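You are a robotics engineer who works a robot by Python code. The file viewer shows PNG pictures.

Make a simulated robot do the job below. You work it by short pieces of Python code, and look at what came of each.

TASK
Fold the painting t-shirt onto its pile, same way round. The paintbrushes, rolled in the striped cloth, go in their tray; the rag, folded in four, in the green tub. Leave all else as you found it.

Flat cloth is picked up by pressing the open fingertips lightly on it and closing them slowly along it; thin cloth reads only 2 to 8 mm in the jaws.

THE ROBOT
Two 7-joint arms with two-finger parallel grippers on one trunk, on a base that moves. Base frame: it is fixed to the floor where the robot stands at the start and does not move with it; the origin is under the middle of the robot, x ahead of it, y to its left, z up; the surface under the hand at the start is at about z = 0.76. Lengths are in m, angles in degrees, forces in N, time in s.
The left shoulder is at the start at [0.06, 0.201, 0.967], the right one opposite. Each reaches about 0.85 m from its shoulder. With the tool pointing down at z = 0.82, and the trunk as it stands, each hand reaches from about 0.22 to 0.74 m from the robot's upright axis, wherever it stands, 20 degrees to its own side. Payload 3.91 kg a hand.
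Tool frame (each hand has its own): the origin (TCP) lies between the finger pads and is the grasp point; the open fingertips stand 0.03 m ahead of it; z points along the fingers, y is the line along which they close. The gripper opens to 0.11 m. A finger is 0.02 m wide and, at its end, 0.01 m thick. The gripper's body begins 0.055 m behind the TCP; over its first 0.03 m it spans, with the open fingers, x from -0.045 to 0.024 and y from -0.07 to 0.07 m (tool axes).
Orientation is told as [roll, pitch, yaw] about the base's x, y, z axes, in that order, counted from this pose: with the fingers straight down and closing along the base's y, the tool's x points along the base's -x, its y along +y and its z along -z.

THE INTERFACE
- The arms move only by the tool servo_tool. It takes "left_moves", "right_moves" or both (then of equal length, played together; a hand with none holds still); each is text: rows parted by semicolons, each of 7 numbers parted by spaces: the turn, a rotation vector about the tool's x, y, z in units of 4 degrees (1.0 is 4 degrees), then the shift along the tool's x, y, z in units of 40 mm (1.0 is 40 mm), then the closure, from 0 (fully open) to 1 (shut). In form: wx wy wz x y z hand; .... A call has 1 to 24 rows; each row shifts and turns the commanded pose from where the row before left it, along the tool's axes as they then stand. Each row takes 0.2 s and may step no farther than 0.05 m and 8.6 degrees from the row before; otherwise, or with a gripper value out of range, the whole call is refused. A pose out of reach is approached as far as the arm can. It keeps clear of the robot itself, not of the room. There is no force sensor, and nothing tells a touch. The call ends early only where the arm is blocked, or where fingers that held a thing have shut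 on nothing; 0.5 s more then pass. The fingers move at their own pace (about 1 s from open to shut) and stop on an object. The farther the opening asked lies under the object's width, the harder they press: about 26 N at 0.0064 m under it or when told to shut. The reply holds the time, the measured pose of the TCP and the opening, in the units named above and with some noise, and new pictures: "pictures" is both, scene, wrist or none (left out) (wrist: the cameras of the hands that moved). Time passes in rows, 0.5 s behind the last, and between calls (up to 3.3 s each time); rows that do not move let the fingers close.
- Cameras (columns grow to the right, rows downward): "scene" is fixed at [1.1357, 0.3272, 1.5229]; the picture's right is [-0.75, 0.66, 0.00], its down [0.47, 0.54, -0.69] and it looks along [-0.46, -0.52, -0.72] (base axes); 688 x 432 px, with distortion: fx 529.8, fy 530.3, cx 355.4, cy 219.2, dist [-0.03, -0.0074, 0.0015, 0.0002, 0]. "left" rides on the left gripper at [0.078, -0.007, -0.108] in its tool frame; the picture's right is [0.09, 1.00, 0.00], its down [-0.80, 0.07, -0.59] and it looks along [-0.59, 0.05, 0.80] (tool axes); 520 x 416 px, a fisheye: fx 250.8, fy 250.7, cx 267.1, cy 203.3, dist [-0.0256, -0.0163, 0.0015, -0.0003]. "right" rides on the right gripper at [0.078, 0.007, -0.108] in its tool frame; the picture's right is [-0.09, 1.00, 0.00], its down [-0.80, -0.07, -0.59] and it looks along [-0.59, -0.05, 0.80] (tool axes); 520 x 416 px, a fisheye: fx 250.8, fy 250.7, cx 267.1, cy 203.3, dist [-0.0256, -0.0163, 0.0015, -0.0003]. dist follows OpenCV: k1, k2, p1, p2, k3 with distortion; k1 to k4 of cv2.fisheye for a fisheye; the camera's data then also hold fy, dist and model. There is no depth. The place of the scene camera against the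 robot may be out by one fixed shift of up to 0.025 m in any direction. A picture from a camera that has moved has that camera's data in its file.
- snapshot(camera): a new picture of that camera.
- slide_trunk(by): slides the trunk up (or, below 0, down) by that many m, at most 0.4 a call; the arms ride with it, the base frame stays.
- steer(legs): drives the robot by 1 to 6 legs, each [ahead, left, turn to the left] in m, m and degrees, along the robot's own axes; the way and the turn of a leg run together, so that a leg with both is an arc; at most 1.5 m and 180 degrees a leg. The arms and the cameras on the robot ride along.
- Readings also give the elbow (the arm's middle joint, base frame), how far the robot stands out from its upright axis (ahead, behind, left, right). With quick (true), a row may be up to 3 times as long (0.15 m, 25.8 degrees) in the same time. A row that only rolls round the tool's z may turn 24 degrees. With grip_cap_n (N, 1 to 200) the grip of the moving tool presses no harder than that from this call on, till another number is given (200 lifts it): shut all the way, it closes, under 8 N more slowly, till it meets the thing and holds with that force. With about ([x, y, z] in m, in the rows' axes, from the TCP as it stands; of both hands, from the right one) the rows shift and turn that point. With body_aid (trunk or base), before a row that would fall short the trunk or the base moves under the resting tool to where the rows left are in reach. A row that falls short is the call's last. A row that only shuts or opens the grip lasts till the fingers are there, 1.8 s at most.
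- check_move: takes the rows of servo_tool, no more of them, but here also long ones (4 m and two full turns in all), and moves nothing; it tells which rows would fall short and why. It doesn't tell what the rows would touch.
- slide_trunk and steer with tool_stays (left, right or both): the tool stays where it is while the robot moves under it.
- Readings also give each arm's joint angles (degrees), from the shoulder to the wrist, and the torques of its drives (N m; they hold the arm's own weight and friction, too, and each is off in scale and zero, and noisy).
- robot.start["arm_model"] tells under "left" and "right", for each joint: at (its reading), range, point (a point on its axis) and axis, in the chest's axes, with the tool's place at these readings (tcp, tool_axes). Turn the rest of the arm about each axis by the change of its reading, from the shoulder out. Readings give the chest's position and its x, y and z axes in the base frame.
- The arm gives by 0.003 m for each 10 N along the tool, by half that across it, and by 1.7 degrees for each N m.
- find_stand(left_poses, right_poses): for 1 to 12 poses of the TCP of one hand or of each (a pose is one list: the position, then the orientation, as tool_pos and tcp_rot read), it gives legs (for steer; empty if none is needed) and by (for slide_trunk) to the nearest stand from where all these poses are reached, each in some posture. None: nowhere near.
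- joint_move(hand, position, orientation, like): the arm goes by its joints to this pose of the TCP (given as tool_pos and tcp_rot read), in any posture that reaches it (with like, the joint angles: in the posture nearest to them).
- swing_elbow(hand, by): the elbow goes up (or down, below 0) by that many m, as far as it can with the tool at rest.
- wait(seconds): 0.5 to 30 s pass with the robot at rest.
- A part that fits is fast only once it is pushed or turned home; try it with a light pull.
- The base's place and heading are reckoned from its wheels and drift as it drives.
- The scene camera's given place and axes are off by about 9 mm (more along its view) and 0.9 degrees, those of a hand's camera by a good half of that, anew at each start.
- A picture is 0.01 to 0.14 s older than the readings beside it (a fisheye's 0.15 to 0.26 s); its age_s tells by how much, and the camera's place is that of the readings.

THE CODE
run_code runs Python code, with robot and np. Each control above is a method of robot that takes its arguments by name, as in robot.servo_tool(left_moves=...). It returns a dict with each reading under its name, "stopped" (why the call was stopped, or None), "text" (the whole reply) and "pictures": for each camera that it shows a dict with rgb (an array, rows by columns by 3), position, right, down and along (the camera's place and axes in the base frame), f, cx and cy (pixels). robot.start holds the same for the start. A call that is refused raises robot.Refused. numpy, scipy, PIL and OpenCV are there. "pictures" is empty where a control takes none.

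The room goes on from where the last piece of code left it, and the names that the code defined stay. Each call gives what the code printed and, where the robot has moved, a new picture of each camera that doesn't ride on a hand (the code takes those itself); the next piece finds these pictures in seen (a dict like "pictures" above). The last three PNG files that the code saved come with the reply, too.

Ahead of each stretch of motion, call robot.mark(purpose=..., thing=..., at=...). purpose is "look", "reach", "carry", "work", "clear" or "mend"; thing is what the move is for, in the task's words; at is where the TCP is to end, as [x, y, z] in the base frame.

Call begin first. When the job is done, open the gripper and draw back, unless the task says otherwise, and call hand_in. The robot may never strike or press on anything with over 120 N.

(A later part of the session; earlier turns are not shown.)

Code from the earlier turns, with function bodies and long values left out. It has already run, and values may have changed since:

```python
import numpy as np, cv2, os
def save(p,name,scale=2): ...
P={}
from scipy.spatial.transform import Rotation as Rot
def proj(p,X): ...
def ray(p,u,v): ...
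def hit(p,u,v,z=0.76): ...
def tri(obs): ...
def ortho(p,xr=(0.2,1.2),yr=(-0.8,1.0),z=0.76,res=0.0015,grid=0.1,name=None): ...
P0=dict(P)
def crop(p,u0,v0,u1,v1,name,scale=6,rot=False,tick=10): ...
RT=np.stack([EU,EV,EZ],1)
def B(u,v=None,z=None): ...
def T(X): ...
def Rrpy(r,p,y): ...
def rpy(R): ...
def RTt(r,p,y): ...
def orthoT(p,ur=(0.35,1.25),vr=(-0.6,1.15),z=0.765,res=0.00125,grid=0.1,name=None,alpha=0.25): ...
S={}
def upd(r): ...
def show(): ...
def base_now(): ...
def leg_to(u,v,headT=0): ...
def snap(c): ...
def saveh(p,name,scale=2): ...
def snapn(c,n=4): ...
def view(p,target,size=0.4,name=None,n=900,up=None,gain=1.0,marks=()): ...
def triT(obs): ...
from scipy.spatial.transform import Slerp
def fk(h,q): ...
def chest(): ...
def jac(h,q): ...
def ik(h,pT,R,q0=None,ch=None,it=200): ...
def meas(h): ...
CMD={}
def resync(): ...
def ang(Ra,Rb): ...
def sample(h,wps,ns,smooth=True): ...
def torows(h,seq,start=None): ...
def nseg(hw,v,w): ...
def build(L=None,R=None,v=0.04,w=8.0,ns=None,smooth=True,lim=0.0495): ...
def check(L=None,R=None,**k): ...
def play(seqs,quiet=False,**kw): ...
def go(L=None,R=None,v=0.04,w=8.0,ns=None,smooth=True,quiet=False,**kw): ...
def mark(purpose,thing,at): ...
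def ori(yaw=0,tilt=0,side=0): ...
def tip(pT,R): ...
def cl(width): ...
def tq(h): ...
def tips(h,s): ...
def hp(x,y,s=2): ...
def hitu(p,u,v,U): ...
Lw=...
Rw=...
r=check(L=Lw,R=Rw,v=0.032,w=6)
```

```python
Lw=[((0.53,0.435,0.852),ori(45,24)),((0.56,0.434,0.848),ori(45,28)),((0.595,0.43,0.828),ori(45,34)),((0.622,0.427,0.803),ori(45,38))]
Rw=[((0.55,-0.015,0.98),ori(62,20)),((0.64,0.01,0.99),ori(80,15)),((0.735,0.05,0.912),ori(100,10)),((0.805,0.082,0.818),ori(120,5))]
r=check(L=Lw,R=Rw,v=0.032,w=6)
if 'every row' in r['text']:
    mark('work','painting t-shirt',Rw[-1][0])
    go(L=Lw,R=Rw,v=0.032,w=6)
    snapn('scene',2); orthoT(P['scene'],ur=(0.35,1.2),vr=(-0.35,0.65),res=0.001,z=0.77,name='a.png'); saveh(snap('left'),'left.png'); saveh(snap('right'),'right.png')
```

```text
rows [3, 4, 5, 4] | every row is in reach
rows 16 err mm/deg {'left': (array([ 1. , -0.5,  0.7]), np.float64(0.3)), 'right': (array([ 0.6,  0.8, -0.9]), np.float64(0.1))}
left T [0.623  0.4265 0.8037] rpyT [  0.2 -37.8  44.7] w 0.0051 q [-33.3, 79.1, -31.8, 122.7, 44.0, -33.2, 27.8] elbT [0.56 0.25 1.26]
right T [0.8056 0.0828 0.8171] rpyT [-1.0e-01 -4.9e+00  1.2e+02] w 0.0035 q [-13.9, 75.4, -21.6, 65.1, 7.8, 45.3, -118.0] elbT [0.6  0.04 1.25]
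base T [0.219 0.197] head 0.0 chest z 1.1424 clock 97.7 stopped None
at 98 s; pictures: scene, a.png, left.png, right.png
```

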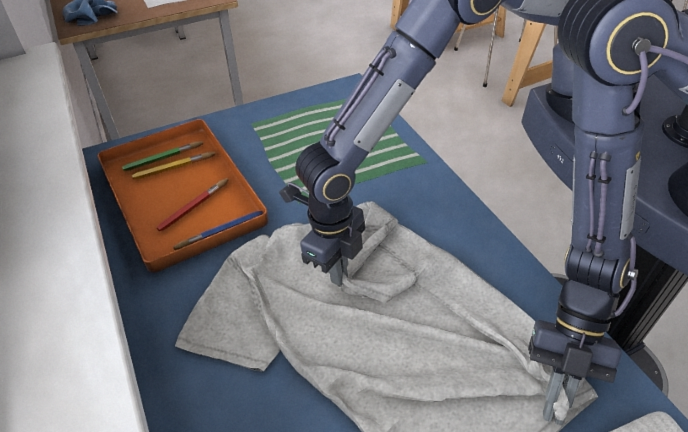

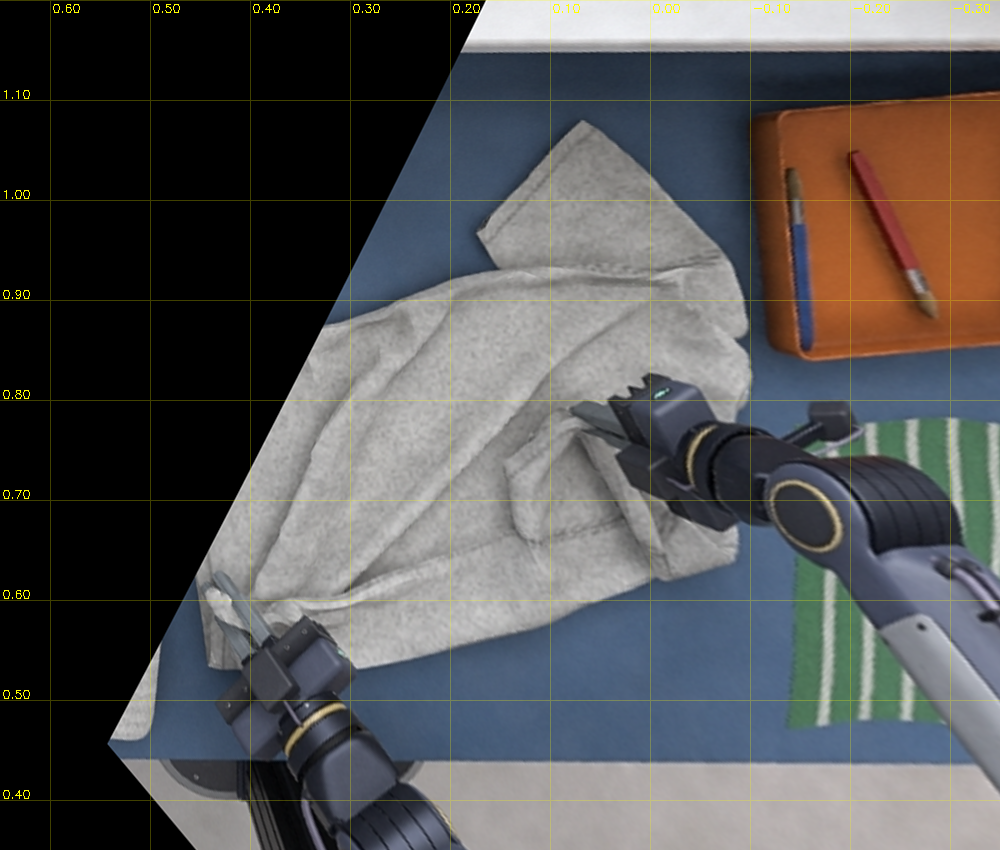

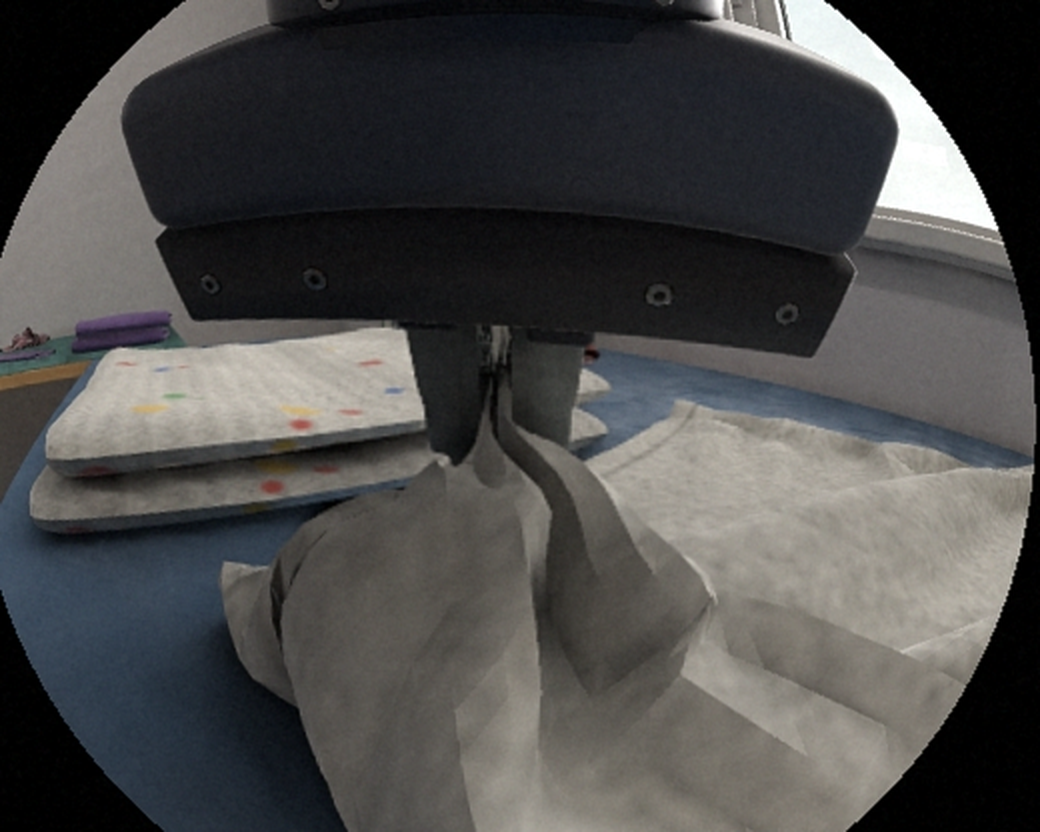

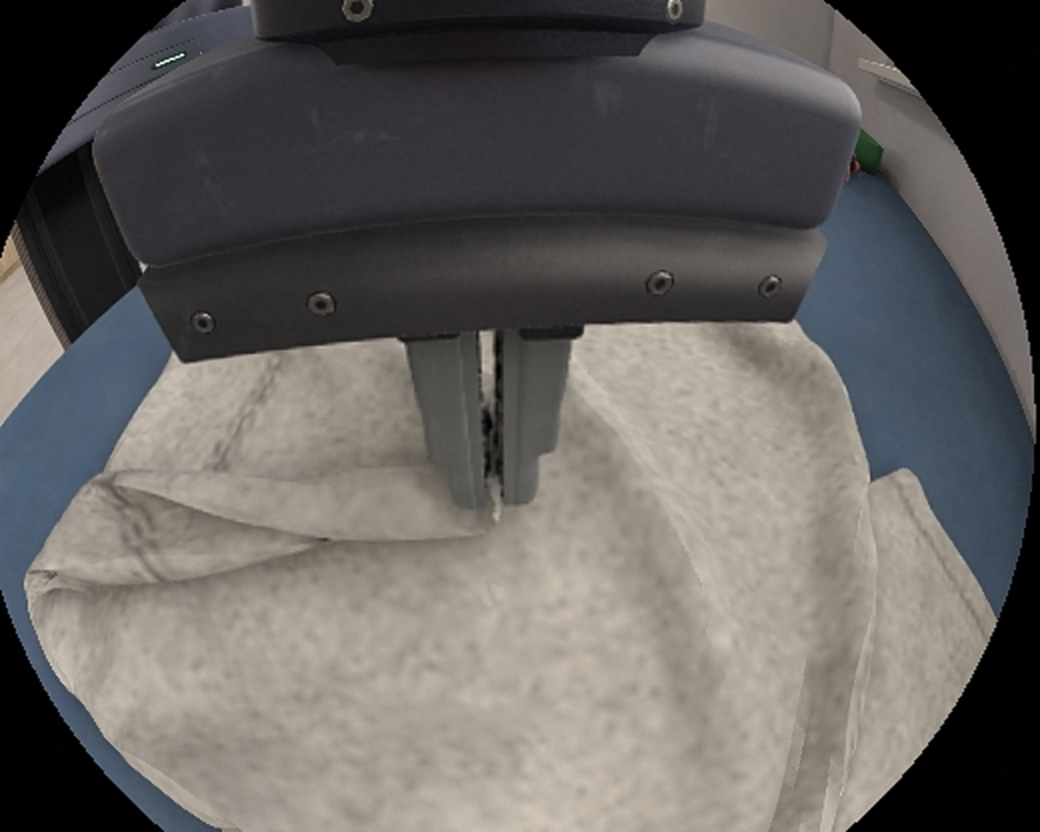

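```python
pl,Rl_=CMD['left']; pr,Rr_=CMD['right']
Lw=[(None,None,cl(0.035)),(pl-0.06*T(Rl_[:,2])+[0,0,0.01],None,cl(0.04)),((0.63,0.42,0.98),ori(20,15),cl(0.07)),((0.68,0.42,1.06),ori(0,0),cl(0.08))]
Rw=[(None,None,cl(0.03)),(pr+[0,0,0.05],ori(112,5),cl(0.035)),((0.79,0.05,0.98),ori(65,5),cl(0.07)),((0.78,0.03,1.05),ori(20,5),cl(0.08))]
r=check(L=Lw,R=Rw,v=0.035,w=8,ns=[3,None,None,None])
if 'every row' in r['text']:
    mark('clear','painting t-shirt',Lw[-1][0])
    go(L=Lw,R=Rw,v=0.035,w=8,ns=[3,None,None,None])
    for c in P: snapn(c,3)
    for c,n in zip(['scene','left','right'],'abc'): orthoT(P[c],ur=(0.40,1.15),vr=(-0.25,0.75),res=0.0008,z=0.772,name=n+'.png',grid=0.05,alpha=0.15)
```

```text
rows [3, 2, 6, 6] | every row is in reach
rows 17 err mm/deg {'left': (array([ 0.5, -1.2,  0.8]), np.float64(0.2)), 'right': (array([ 0.8, -0. , -1.1]), np.float64(0.2))}
left T [0.6805 0.4188 1.0608] rpyT [-0.2 -0.1 -0.1] w 0.0797 q [-45.2, 38.1, -59.0, 100.5, 14.9, 55.6, -15.1] elbT [0.43 0.35 1.44]
right T [0.7808 0.03   1.0489] rpyT [ 0.  -4.9 20.2] w 0.0802 q [-37.9, 51.1, -52.7, 81.2, 23.6, 58.6, -32.7] elbT [0.49 0.08 1.4 ]
base T [0.219 0.197] head 0.0 chest z 1.142 clock 103.3 stopped None
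at 103 s; pictures: scene, a.png, b.png, c.png
```

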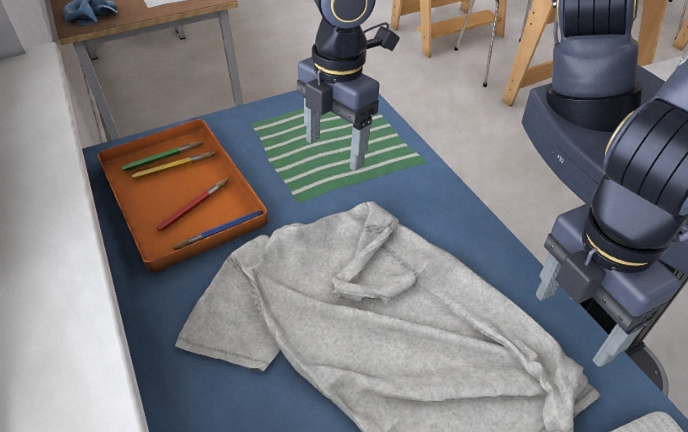

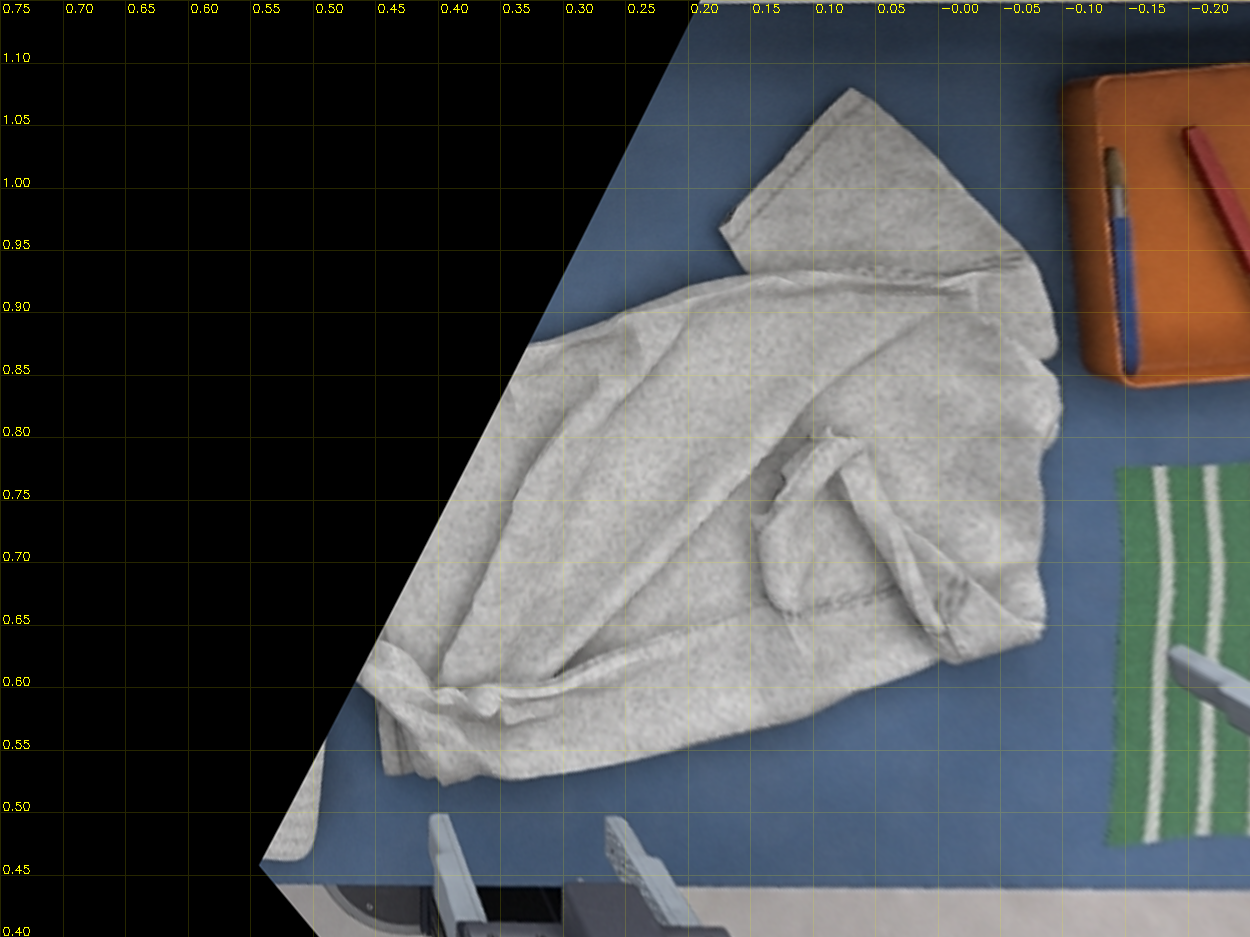

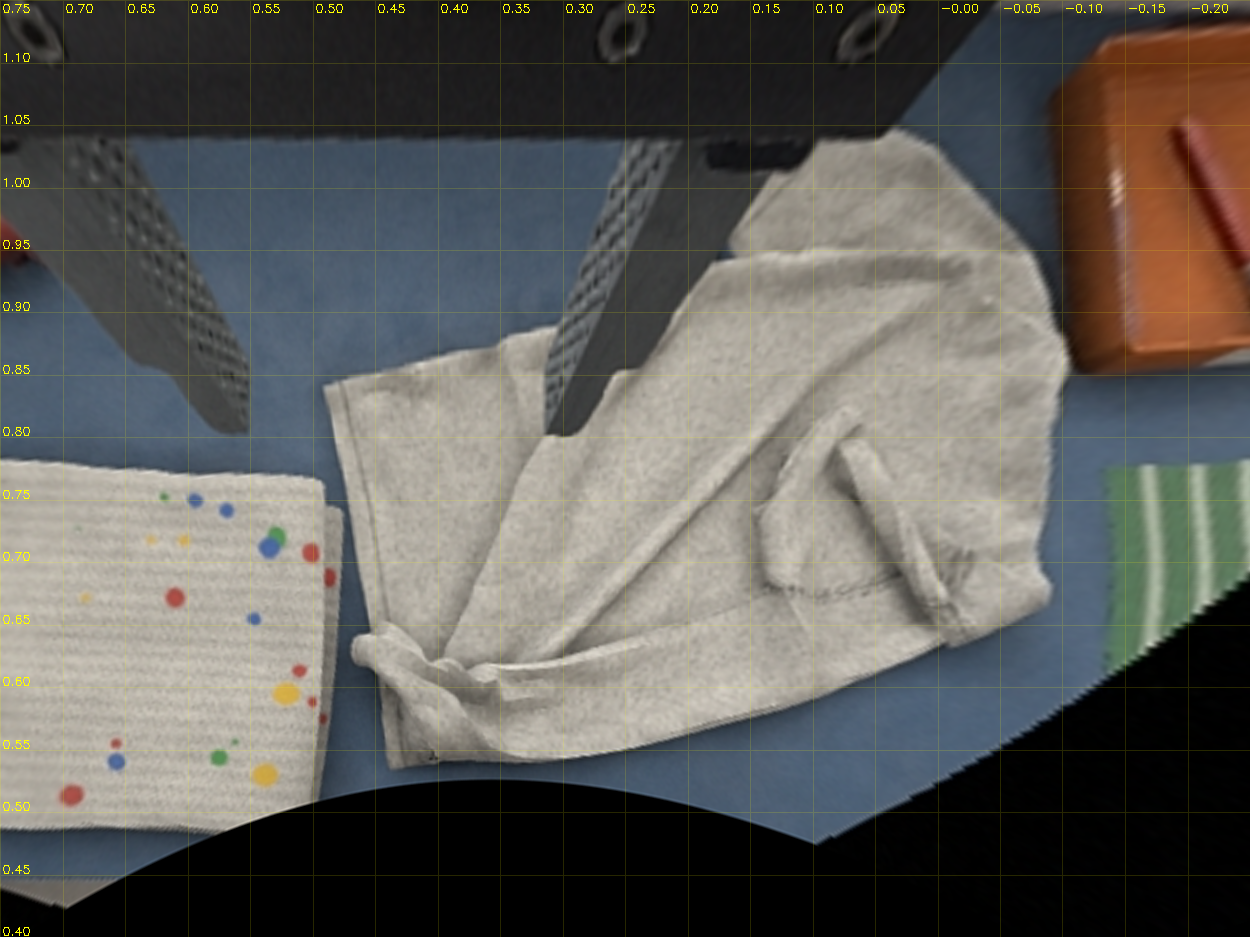

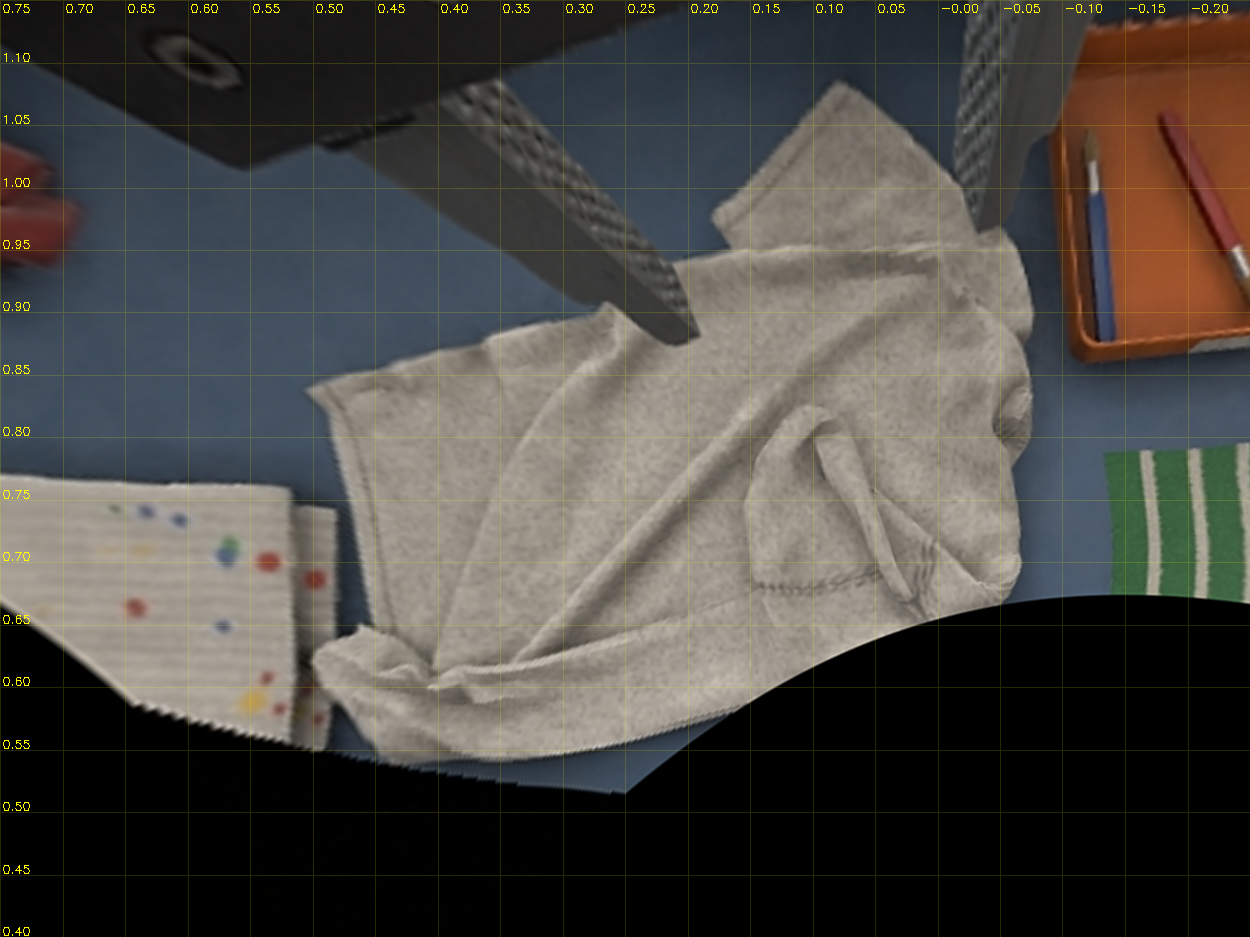

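```python
for z in (0.1,0.15,0.2,0.25,0.3): print(z,np.round(hit(P0['scene'],565,240,z),3),np.round(hit(P0['scene'],613,271,z),3))
def chest_at(u,v,z,head=0): return B(u,v,z), RT@Rot.from_euler('z',head,degrees=True).as_matrix()
RgR=ori(45,40); RgL=ori(-76,0)
for ub in (0.26,0.28,0.30):
    ch=chest_at(ub,0.2,1.142)
    print(ub,ik('right',tip((1.044,0.056,0.77),RgR),RgR,ch=ch),ik('left',tip((0.829,0.461,0.763),RgL),RgL,ch=ch))
    ch=chest_at(ub,0.2,1.10)
    print(ub,ik('right',tip((1.044,0.056,0.77),RgR),RgR,ch=ch))
```

```text
0.1 [-0.269 -0.132  0.1  ] [-0.272  0.059  0.1  ]
0.15 [-0.22  -0.116  0.15 ] [-0.222  0.068  0.15 ]
0.2 [-0.17 -0.1   0.2 ] [-0.173  0.078  0.2  ]
0.25 [-0.121 -0.084  0.25 ] [-0.123  0.087  0.25 ]
0.3 [-0.072 -0.068  0.3  ] [-0.074  0.097  0.3  ]
0.26 (array([  9.6, 102.5, -19.1,   4.8,  38.7,  49.4, -70.7]), 0.0002) (array([ -1.7,  72. , -24.2,  69.8,   4.9,  37.9, -85.6]), 0.0001)
0.26 (array([  5.8,  91.3, -17.8,  21.8,  40.9,  45.2, -75. ]), 0.0001)
0.28 (array([  7.5,  92. , -13.3,  28.1,  41. ,  39.2, -81.6]), 0.0001) (array([ -2.1,  69.9, -24. ,  75.4,   4.4,  34.3, -85.8]), 0.0001)
0.28 (array([  5.2,  85.1, -14. ,  35.6,  41.9,  38.9, -81.6]), 0.0001)
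0.3 (array([  8. ,  86.9,  -9.3,  39.6,  41.6,  33.6, -87.5]), 0.0) (array([ -2.3,  68. , -23.8,  80.8,   3.9,  30.8, -85.9]), 0.0001)
0.3 (array([  5.7,  80.7, -10.7,  45.4,  42.5,  34.1, -86.5]), 0.0)
at 103 s; pictures: none, as the robot has not moved
```

```python
mark('reach','painting t-shirt',tip((1.044,0.056,0.765),RgR))
upd(robot.steer(legs=[leg_to(0.30,0.20)])); resync()
Lw=[((0.80,0.45,0.97),ori(-45,0),cl(0.055)),(tip((0.829,0.461,0.83),RgL),RgL,cl(0.045))]
Rw=[((0.94,0.01,0.96),ori(35,25),cl(0.06)),(tip((1.024,0.036,0.825),RgR),RgR,cl(0.045))]
r=check(L=Lw,R=Rw,v=0.035,w=8)
if 'every row' in r['text']:
    go(L=Lw,R=Rw,v=0.035,w=8)
    for c in ('left','right'): snapn(c,2)
    orthoT(P['left'],ur=(0.72,0.94),vr=(0.34,0.58),res=0.0003,z=0.770,name='a.png',grid=0.02,alpha=0.15)
    orthoT(P['right'],ur=(0.92,1.14),vr=(-0.06,0.18),res=0.0003,z=0.768,name='b.png',grid=0.02,alpha=0.15)
```

```text
rows [6, 4] | every row is in reach
rows 10 err mm/deg {'left': (array([-0. ,  1.1,  0.7]), np.float64(0.2)), 'right': (array([-0.1,  0.1,  1.2]), np.float64(0.2))}
left T [0.829  0.4621 0.8607] rpyT [  0.2   0.1 -76. ] w 0.0446 q [-7.6, 58.4, -26.8, 86.8, 4.5, 35.1, -86.2] elbT [0.65 0.43 1.32]
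right T [1.0102 0.0225 0.8492] rpyT [ -0.2 -40.1  45.1] w 0.0451 q [7.7, 73.4, -8.6, 56.6, 44.9, 31.1, -93.6] elbT [ 0.68 -0.07  1.22]
base T [0.306 0.206] head 0.2 chest z 1.1421 clock 108.0 stopped None
at 108 s; pictures: scene, a.png, b.png
```

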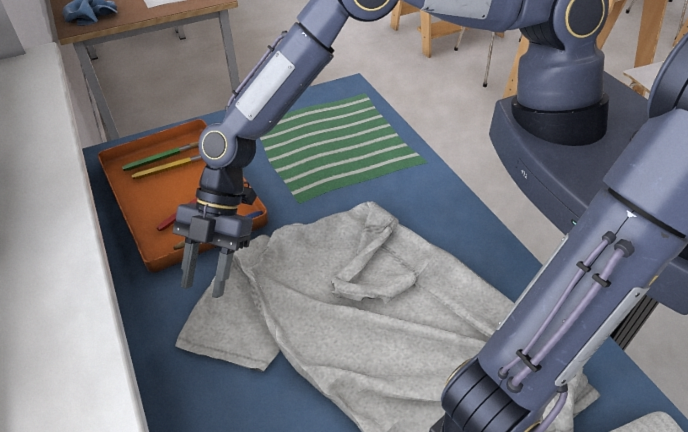

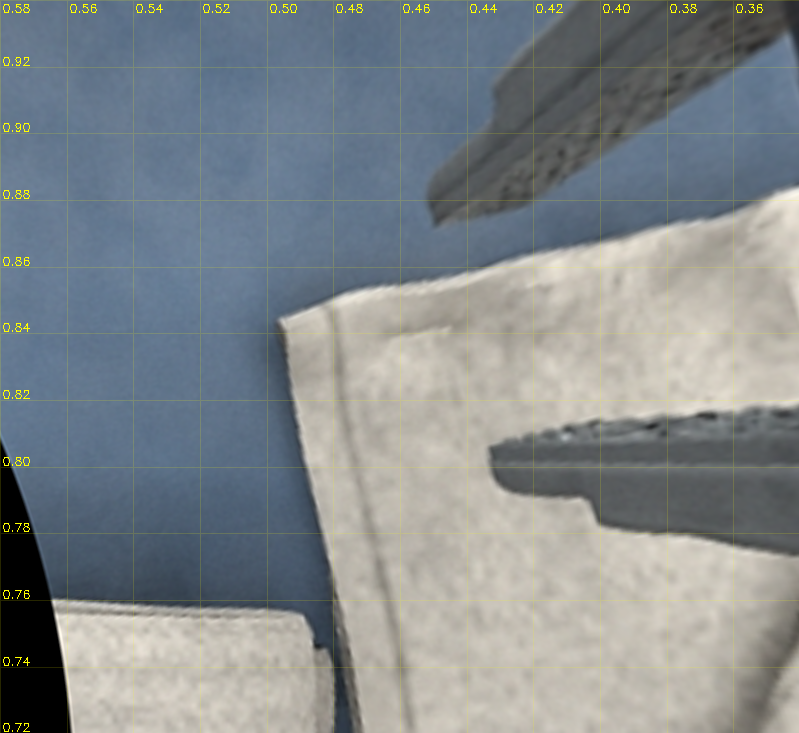

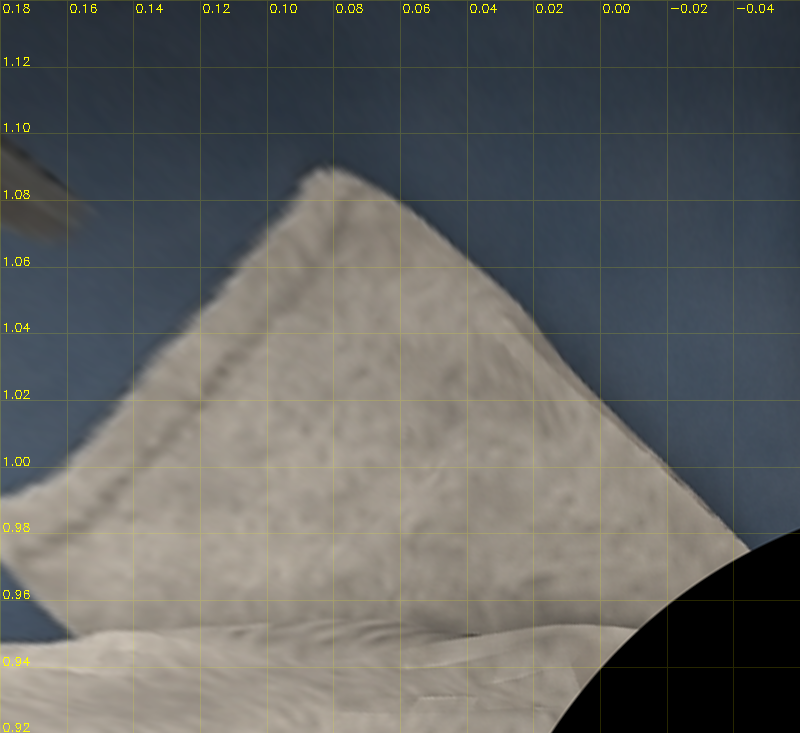

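```python
tl0,tr0=tq('left'),tq('right')
gL=np.array([0.8375,0.464,0.762]); gR=np.array([1.049,0.054,0.7684])
go(L=[(tip(gL+[0,0,0.018],RgL),RgL),(tip(gL,RgL),RgL)],R=[(tip(gR+[-0.004,-0.004,0.018],RgR),RgR),(tip(gR,RgR),RgR)],ns=[2,2])
def force(h,t0):
    c,Rc=chest(); J=jac(h,S[h+'_joint angles'])[:3]; d=tq(h)-t0
    return np.round(T(Rc@np.linalg.lstsq(J.T,-d,rcond=None)[0]),1)
print(tq('left')-tl0,force('left',tl0)); print(tq('right')-tr0,force('right',tr0))
saveh(snap('left'),'left.png'); saveh(snap('right'),'right.png')
```

```text
rows 4 err mm/deg {'left': (array([-0.4,  1. ,  0.8]), np.float64(0.1)), 'right': (array([-0.2, -0. ,  0.7]), np.float64(0.2))}
left T [0.8371 0.465  0.7928] rpyT [  0.1   0.1 -76. ] w 0.0448 q [-2.5, 67.9, -24.2, 80.4, 4.6, 31.0, -86.4] elbT [0.67 0.43 1.27]
right T [1.0351 0.0404 0.7921] rpyT [ -0.2 -40.1  45.1] w 0.0451 q [8.0, 86.3, -10.0, 40.3, 43.2, 33.6, -89.0] elbT [ 0.7  -0.05  1.15]
base T [0.306 0.206] head 0.2 chest z 1.1421 clock 109.4 stopped None
[-0.31 -0.37 -0.27  0.2   0.06 -0.25  0.03] [ 0.4 -0.  -1.1]
[ 0.24 -0.39  0.07 -0.01  0.08 -0.12 -0.13] [ 0.4  0.4 -0.6]
at 110 s; pictures: scene, left.png, right.png
```

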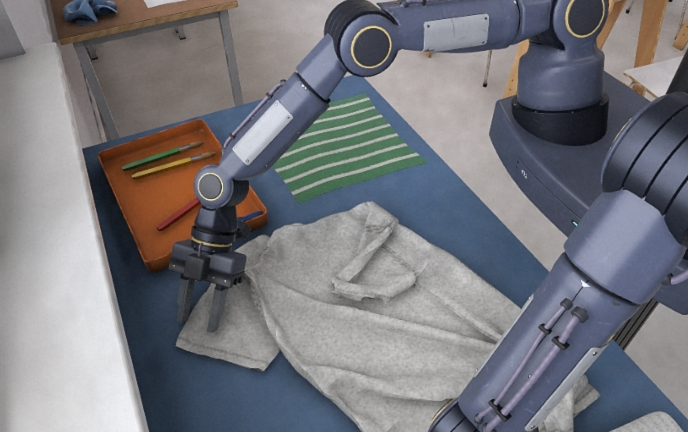

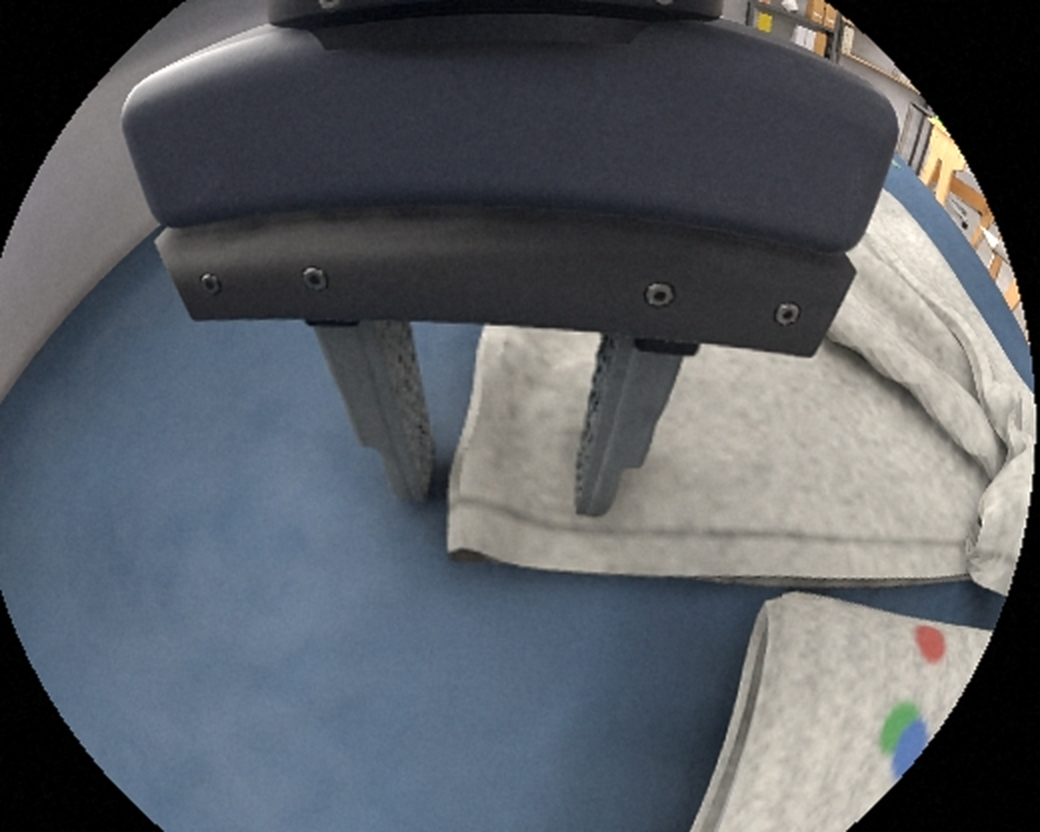

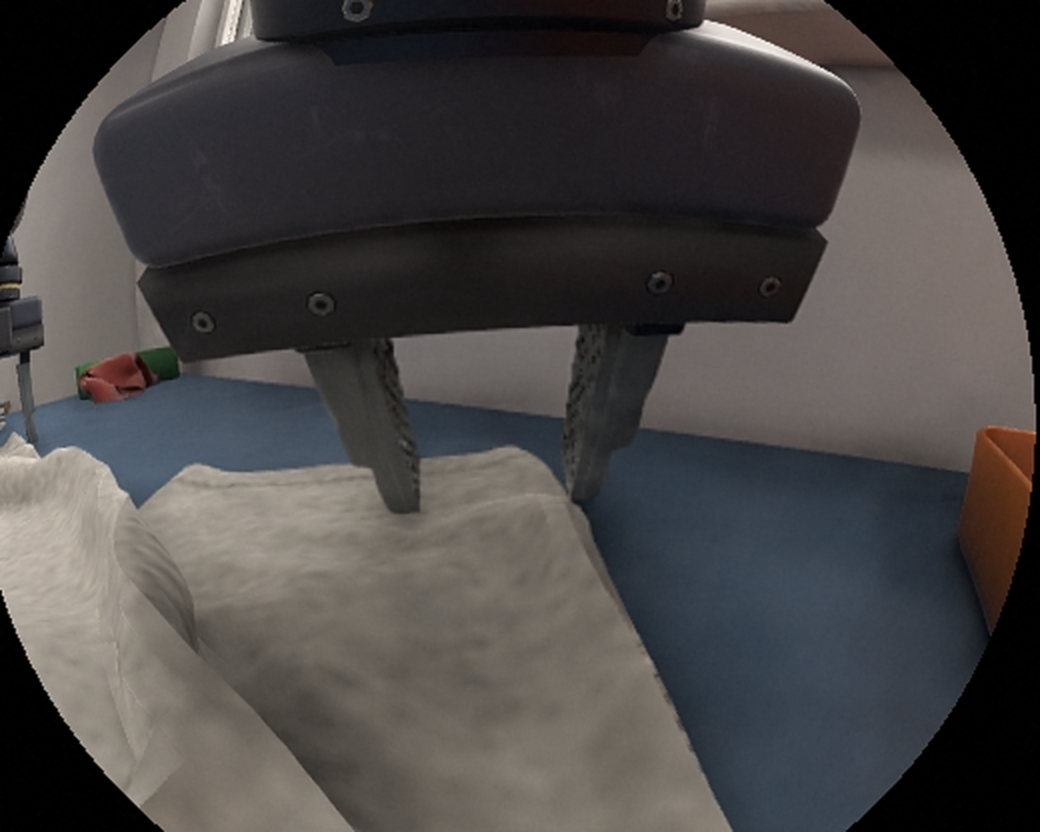

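```python
tl0,tr0=tq('left'),tq('right')
gL2=gL+[0,0,-0.0035]; gR2=gR+[0.002,-0.002,-0.0035]
go(L=[(tip(gL2,RgL),RgL)],R=[(tip(gR2,RgR),RgR)],ns=[1])
print(tq('left')-tl0,force('left',tl0)); print(tq('right')-tr0,force('right',tr0))
```

```text
rows 1 err mm/deg {'left': (array([-0.5,  1. ,  3.7]), np.float64(0.1)), 'right': (array([-1.2,  1.3,  3.5]), np.float64(0.2))}
left T [0.837  0.465  0.7922] rpyT [  0.1   0.  -76. ] w 0.045 q [-2.4, 68.1, -24.1, 80.1, 4.6, 31.1, -86.4] elbT [0.68 0.44 1.26]
right T [1.0361 0.0397 0.7914] rpyT [  0.  -40.2  45. ] w 0.0454 q [8.2, 87.0, -10.2, 39.0, 43.1, 34.4, -88.6] elbT [ 0.7  -0.05  1.14]
base T [0.306 0.206] head 0.2 chest z 1.1424 clock 110.0 stopped None
[ 1.24  2.58  0.12  0.86 -0.15 -0.25  0.02] [-0.5 -0.3  6.5]
[ 1.29  0.66 -1.77  0.28 -0.52 -0.4   0.04] [-0.7  2.   2.4]
at 110 s; pictures: scene
```

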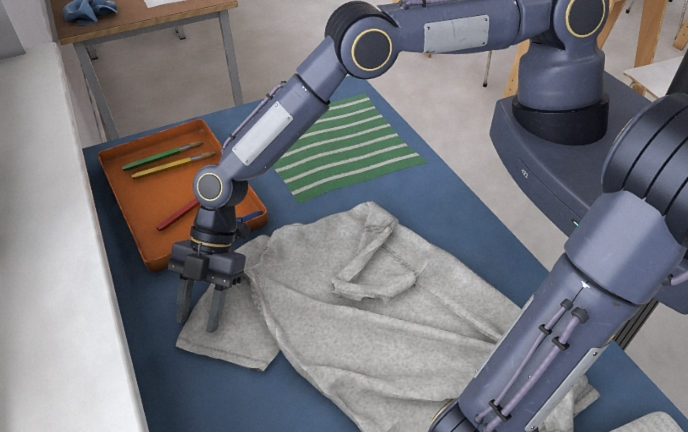

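```python
go(L=[(tip(gL2+[0,0,0.0012],RgL),None,1.0)],R=[(tip(gR2+[0,0,0.001],RgR),None,1.0)],ns=[7])
saveh(snap('left'),'left.png'); saveh(snap('right'),'right.png')
```

```text
!!! STOPPED/OFF stopped in row 5 (left hand): the held thing left the tool; the commanded pose is now the measured one {'left': (array([-0.5,  0.8,  3. ]), np.float64(0.5)), 'right': (array([0.4, 1. , 2.9]), np.float64(0.4))}
clock: 113.5
left_tool_pos: [0.9255, 0.2453, 0.7927]
left_tcp_rot: [-0.5, 0.1, -90.2]
left_width: 0.0106
left_joint angles: [-2.3, 68.0, -24.1, 79.9, 4.4, 31.9, -86.3]
left_joint torques: [-5.74, -14.96, -0.66, -4.02, -0.12, 0.01, -0.03]
left_elbow: [0.762, 0.257, 1.265]
right_tool_pos: [1.0157, -0.2164, 0.7918]
right_tcp_rot: [0.5, -40.0, 30.6]
right_width: 0.0133
right_joint angles: [8.1, 87.1, -10.5, 38.2, 42.6, 35.2, -87.6]
right_joint torques: [-7.28, -13.65, 2.37, -5.81, 0.51, 0.0, 0.02]
right_elbow: [0.663, -0.218, 1.142]
left joints allow a turn about the tool's z of: [130.0, -290.0]
right joints allow a turn about the tool's z of: [260.0, -100.0]
trunk travel left (down, up): [-0.58
left T [0.837  0.4648 0.7927] rpyT [ -0.5   0.1 -76. ] w 0.0106 q [-2.3, 68.0, -24.1, 79.9, 4.4, 31.9, -86.3] elbT [0.68 0.44 1.26]
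right T [1.0378 0.0394 0.7918] rpyT [  0.5 -40.   44.8] w 0.0133 q [8.1, 87.1, -10.5, 38.2, 42.6, 35.2, -87.6] elbT [ 0.7  -0.05  1.14]
base T [0.306 0.206] head 0.1 chest z 1.1419 clock 113.5 stopped stopped in row 5 (left hand): the held thing left the tool; the commanded pose is now the measured one
Traceback (most recent call last):
  File "code44", line 2, in <module>
    go(L=[(tip(gL2+[0,0,0.0012],RgL),None,1.0)],R=[(tip(gR2+[0,0,0.001],RgR),None,1.0)],ns=[7])
    ~~^^^^^^^^^^^^^^^^^^^^^^^^^^^^^^^^^^^^^^^^^^^^^^^^^^^^^^^^^^^^^^^^^^^^^^^^^^^^^^^^^^^^^^^^^
  File "code8", line 85, in go
    seqs,ns=build(L,R,v=v,w=w,ns=ns,smooth=smooth,lim=0.148 if kw.get('quick') else 0.0495); return play(seqs,quiet,**kw)
                                                                                                    ~~~~^^^^^^^^^^^^^^^^^
  File "code8", line 81, in play
    show(); raise RuntimeError('stopped')
            ^^^^^^^^^^^^^^^^^^^^^^^^^^^^^
RuntimeError: stopped
at 113 s; pictures: scene
```

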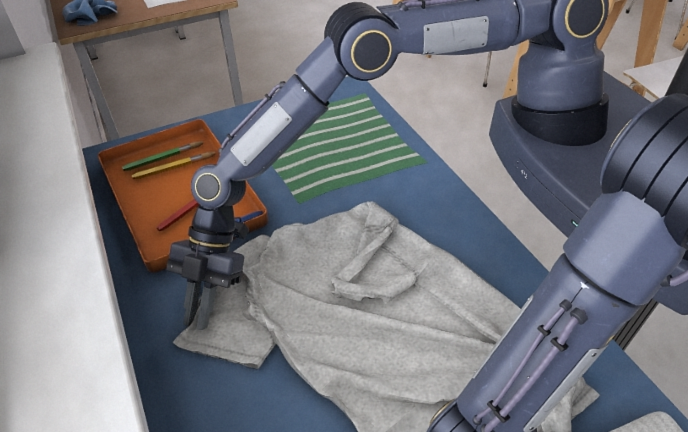

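```python
saveh(snap('left'),'left.png'); saveh(snap('right'),'right.png')
```

```text
at 113 s; pictures: left.png, right.png
```

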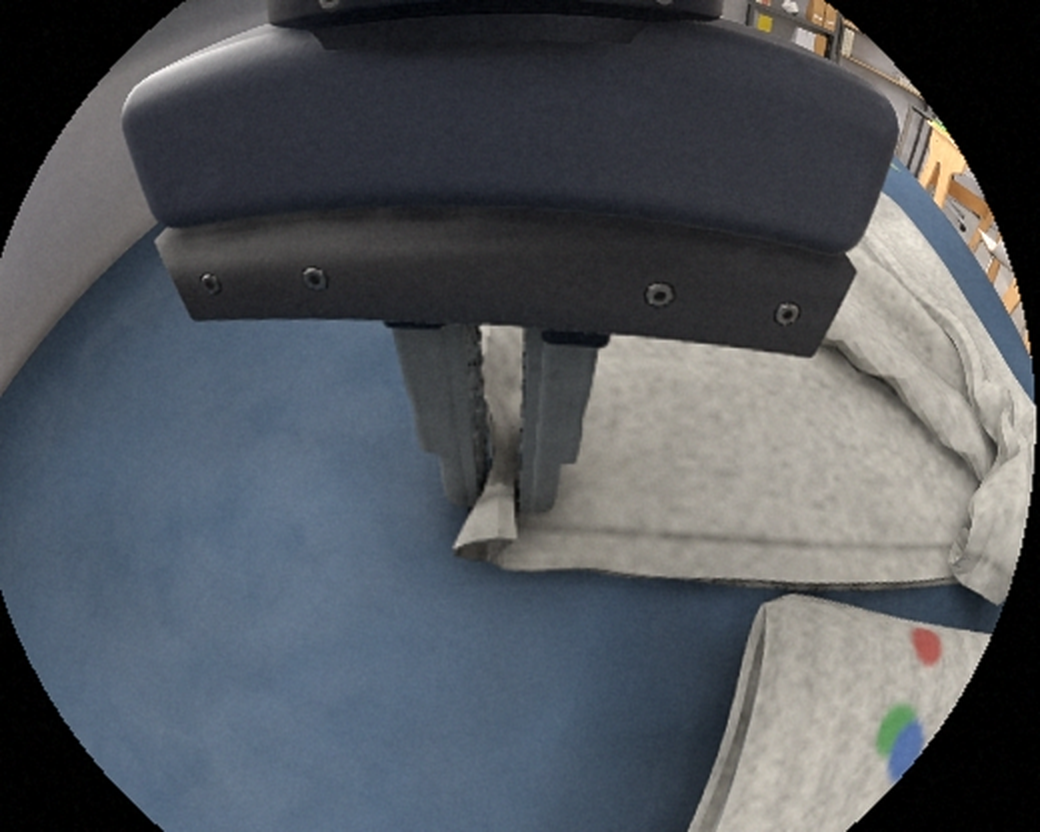

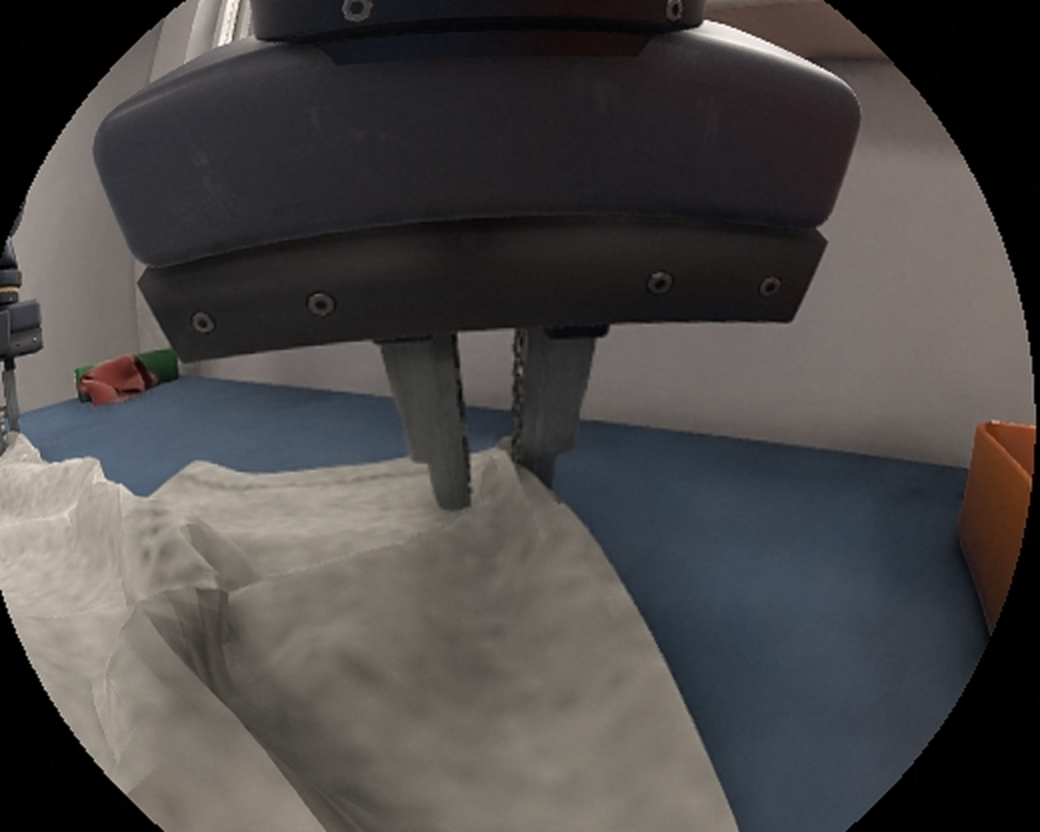

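```python
go(L=[(None,None,1.0)],R=[(None,None,1.0)],ns=[1])
def tipof(h): p,R=CMD[h]; return p+0.03*T(R[:,2])
def arc(h,end,height,R1,n,R0_=None):
    a=tipof(h); Ra=CMD[h][1] if R0_ is None else R0_; sl=Slerp([0,1],Rot.from_matrix(np.array([Ra,R1]))); out=[]
    for i in range(1,n+1):
        t=i/n; s=0.5*t+0.5*(3*t*t-2*t**3)
        R=sl(s).as_matrix(); p=a+(np.array(end)-a)*s+[0,0,height*np.sin(np.pi*s)]
        out.append((tip(p,R),R))
    return out
n=18
Lw=arc('left',(0.697,0.436,0.783),0.055,ori(-76,0),n)
Rw=arc('right',(0.672,-0.022,0.792),0.16,ori(145,8),n)
r=check(L=Lw,R=Rw,ns=[1]*n,smooth=False)
print(ik('right',*Rw[-1]))
```

```text
rows 1 err mm/deg {'left': (array([-0.5, -0.2,  0.1]), np.float64(0.2)), 'right': (array([-0.2,  0.3, -0.3]), np.float64(0.1))}
left T [0.8366 0.4646 0.7928] rpyT [ -0.5  -0.1 -75.9] w 0.0026 q [-2.2, 68.0, -23.9, 79.9, 4.4, 31.9, -86.4] elbT [0.68 0.44 1.26]
right T [1.0376 0.0396 0.7915] rpyT [  0.6 -40.   44.8] w 0.0042 q [8.1, 87.3, -10.6, 37.9, 42.6, 35.4, -87.4] elbT [ 0.7  -0.05  1.14]
base T [0.306 0.206] head 0.2 chest z 1.1421 clock 118.7 stopped None
rows [1, 1, 1, 1, 1, 1, 1, 1, 1, 1, 1, 1, 1, 1, 1, 1, 1, 1] | every row is in reach
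(array([  -3. ,   54.6,  -20.1,  113.2,    0.2,   17.9, -153.6]), 0.0002)
at 119 s; pictures: scene
```

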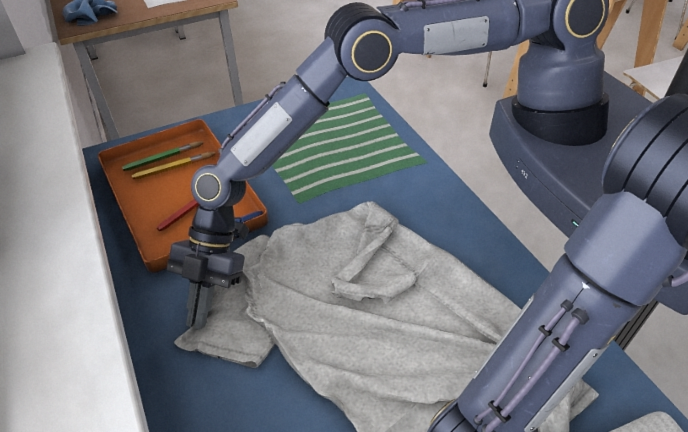

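```python
mark('work','painting t-shirt',Rw[-1][0])
go(L=Lw,R=Rw,ns=[1]*n,smooth=False)
snapn('scene',2); orthoT(P['scene'],ur=(0.40,1.15),vr=(-0.25,0.75),res=0.0008,z=0.775,name='a.png',grid=0.05,alpha=0.15); saveh(snap('left'),'left.png'); saveh(snap('right'),'right.png')
```

```text
rows 18 err mm/deg {'left': (array([-0.3, -0.4, -1.6]), np.float64(0.3)), 'right': (array([-0.9, -0.1, -1.3]), np.float64(0.3))}
left T [0.6967 0.4356 0.8114] rpyT [  0.3  -0.1 -76. ] w 0.0026 q [-7.9, 57.7, -24.1, 113.9, 2.1, 8.5, -83.3] elbT [0.65 0.43 1.33]
right T [ 0.6745 -0.0245  0.8204] rpyT [  0.   -7.9 145.3] w 0.004 q [-0.9, 54.1, -17.3, 113.6, -8.0, 17.5, -146.5] elbT [ 0.64 -0.06  1.33]
base T [0.306 0.206] head 0.2 chest z 1.1423 clock 122.6 stopped None
at 123 s; pictures: scene, a.png, left.png, right.png
```

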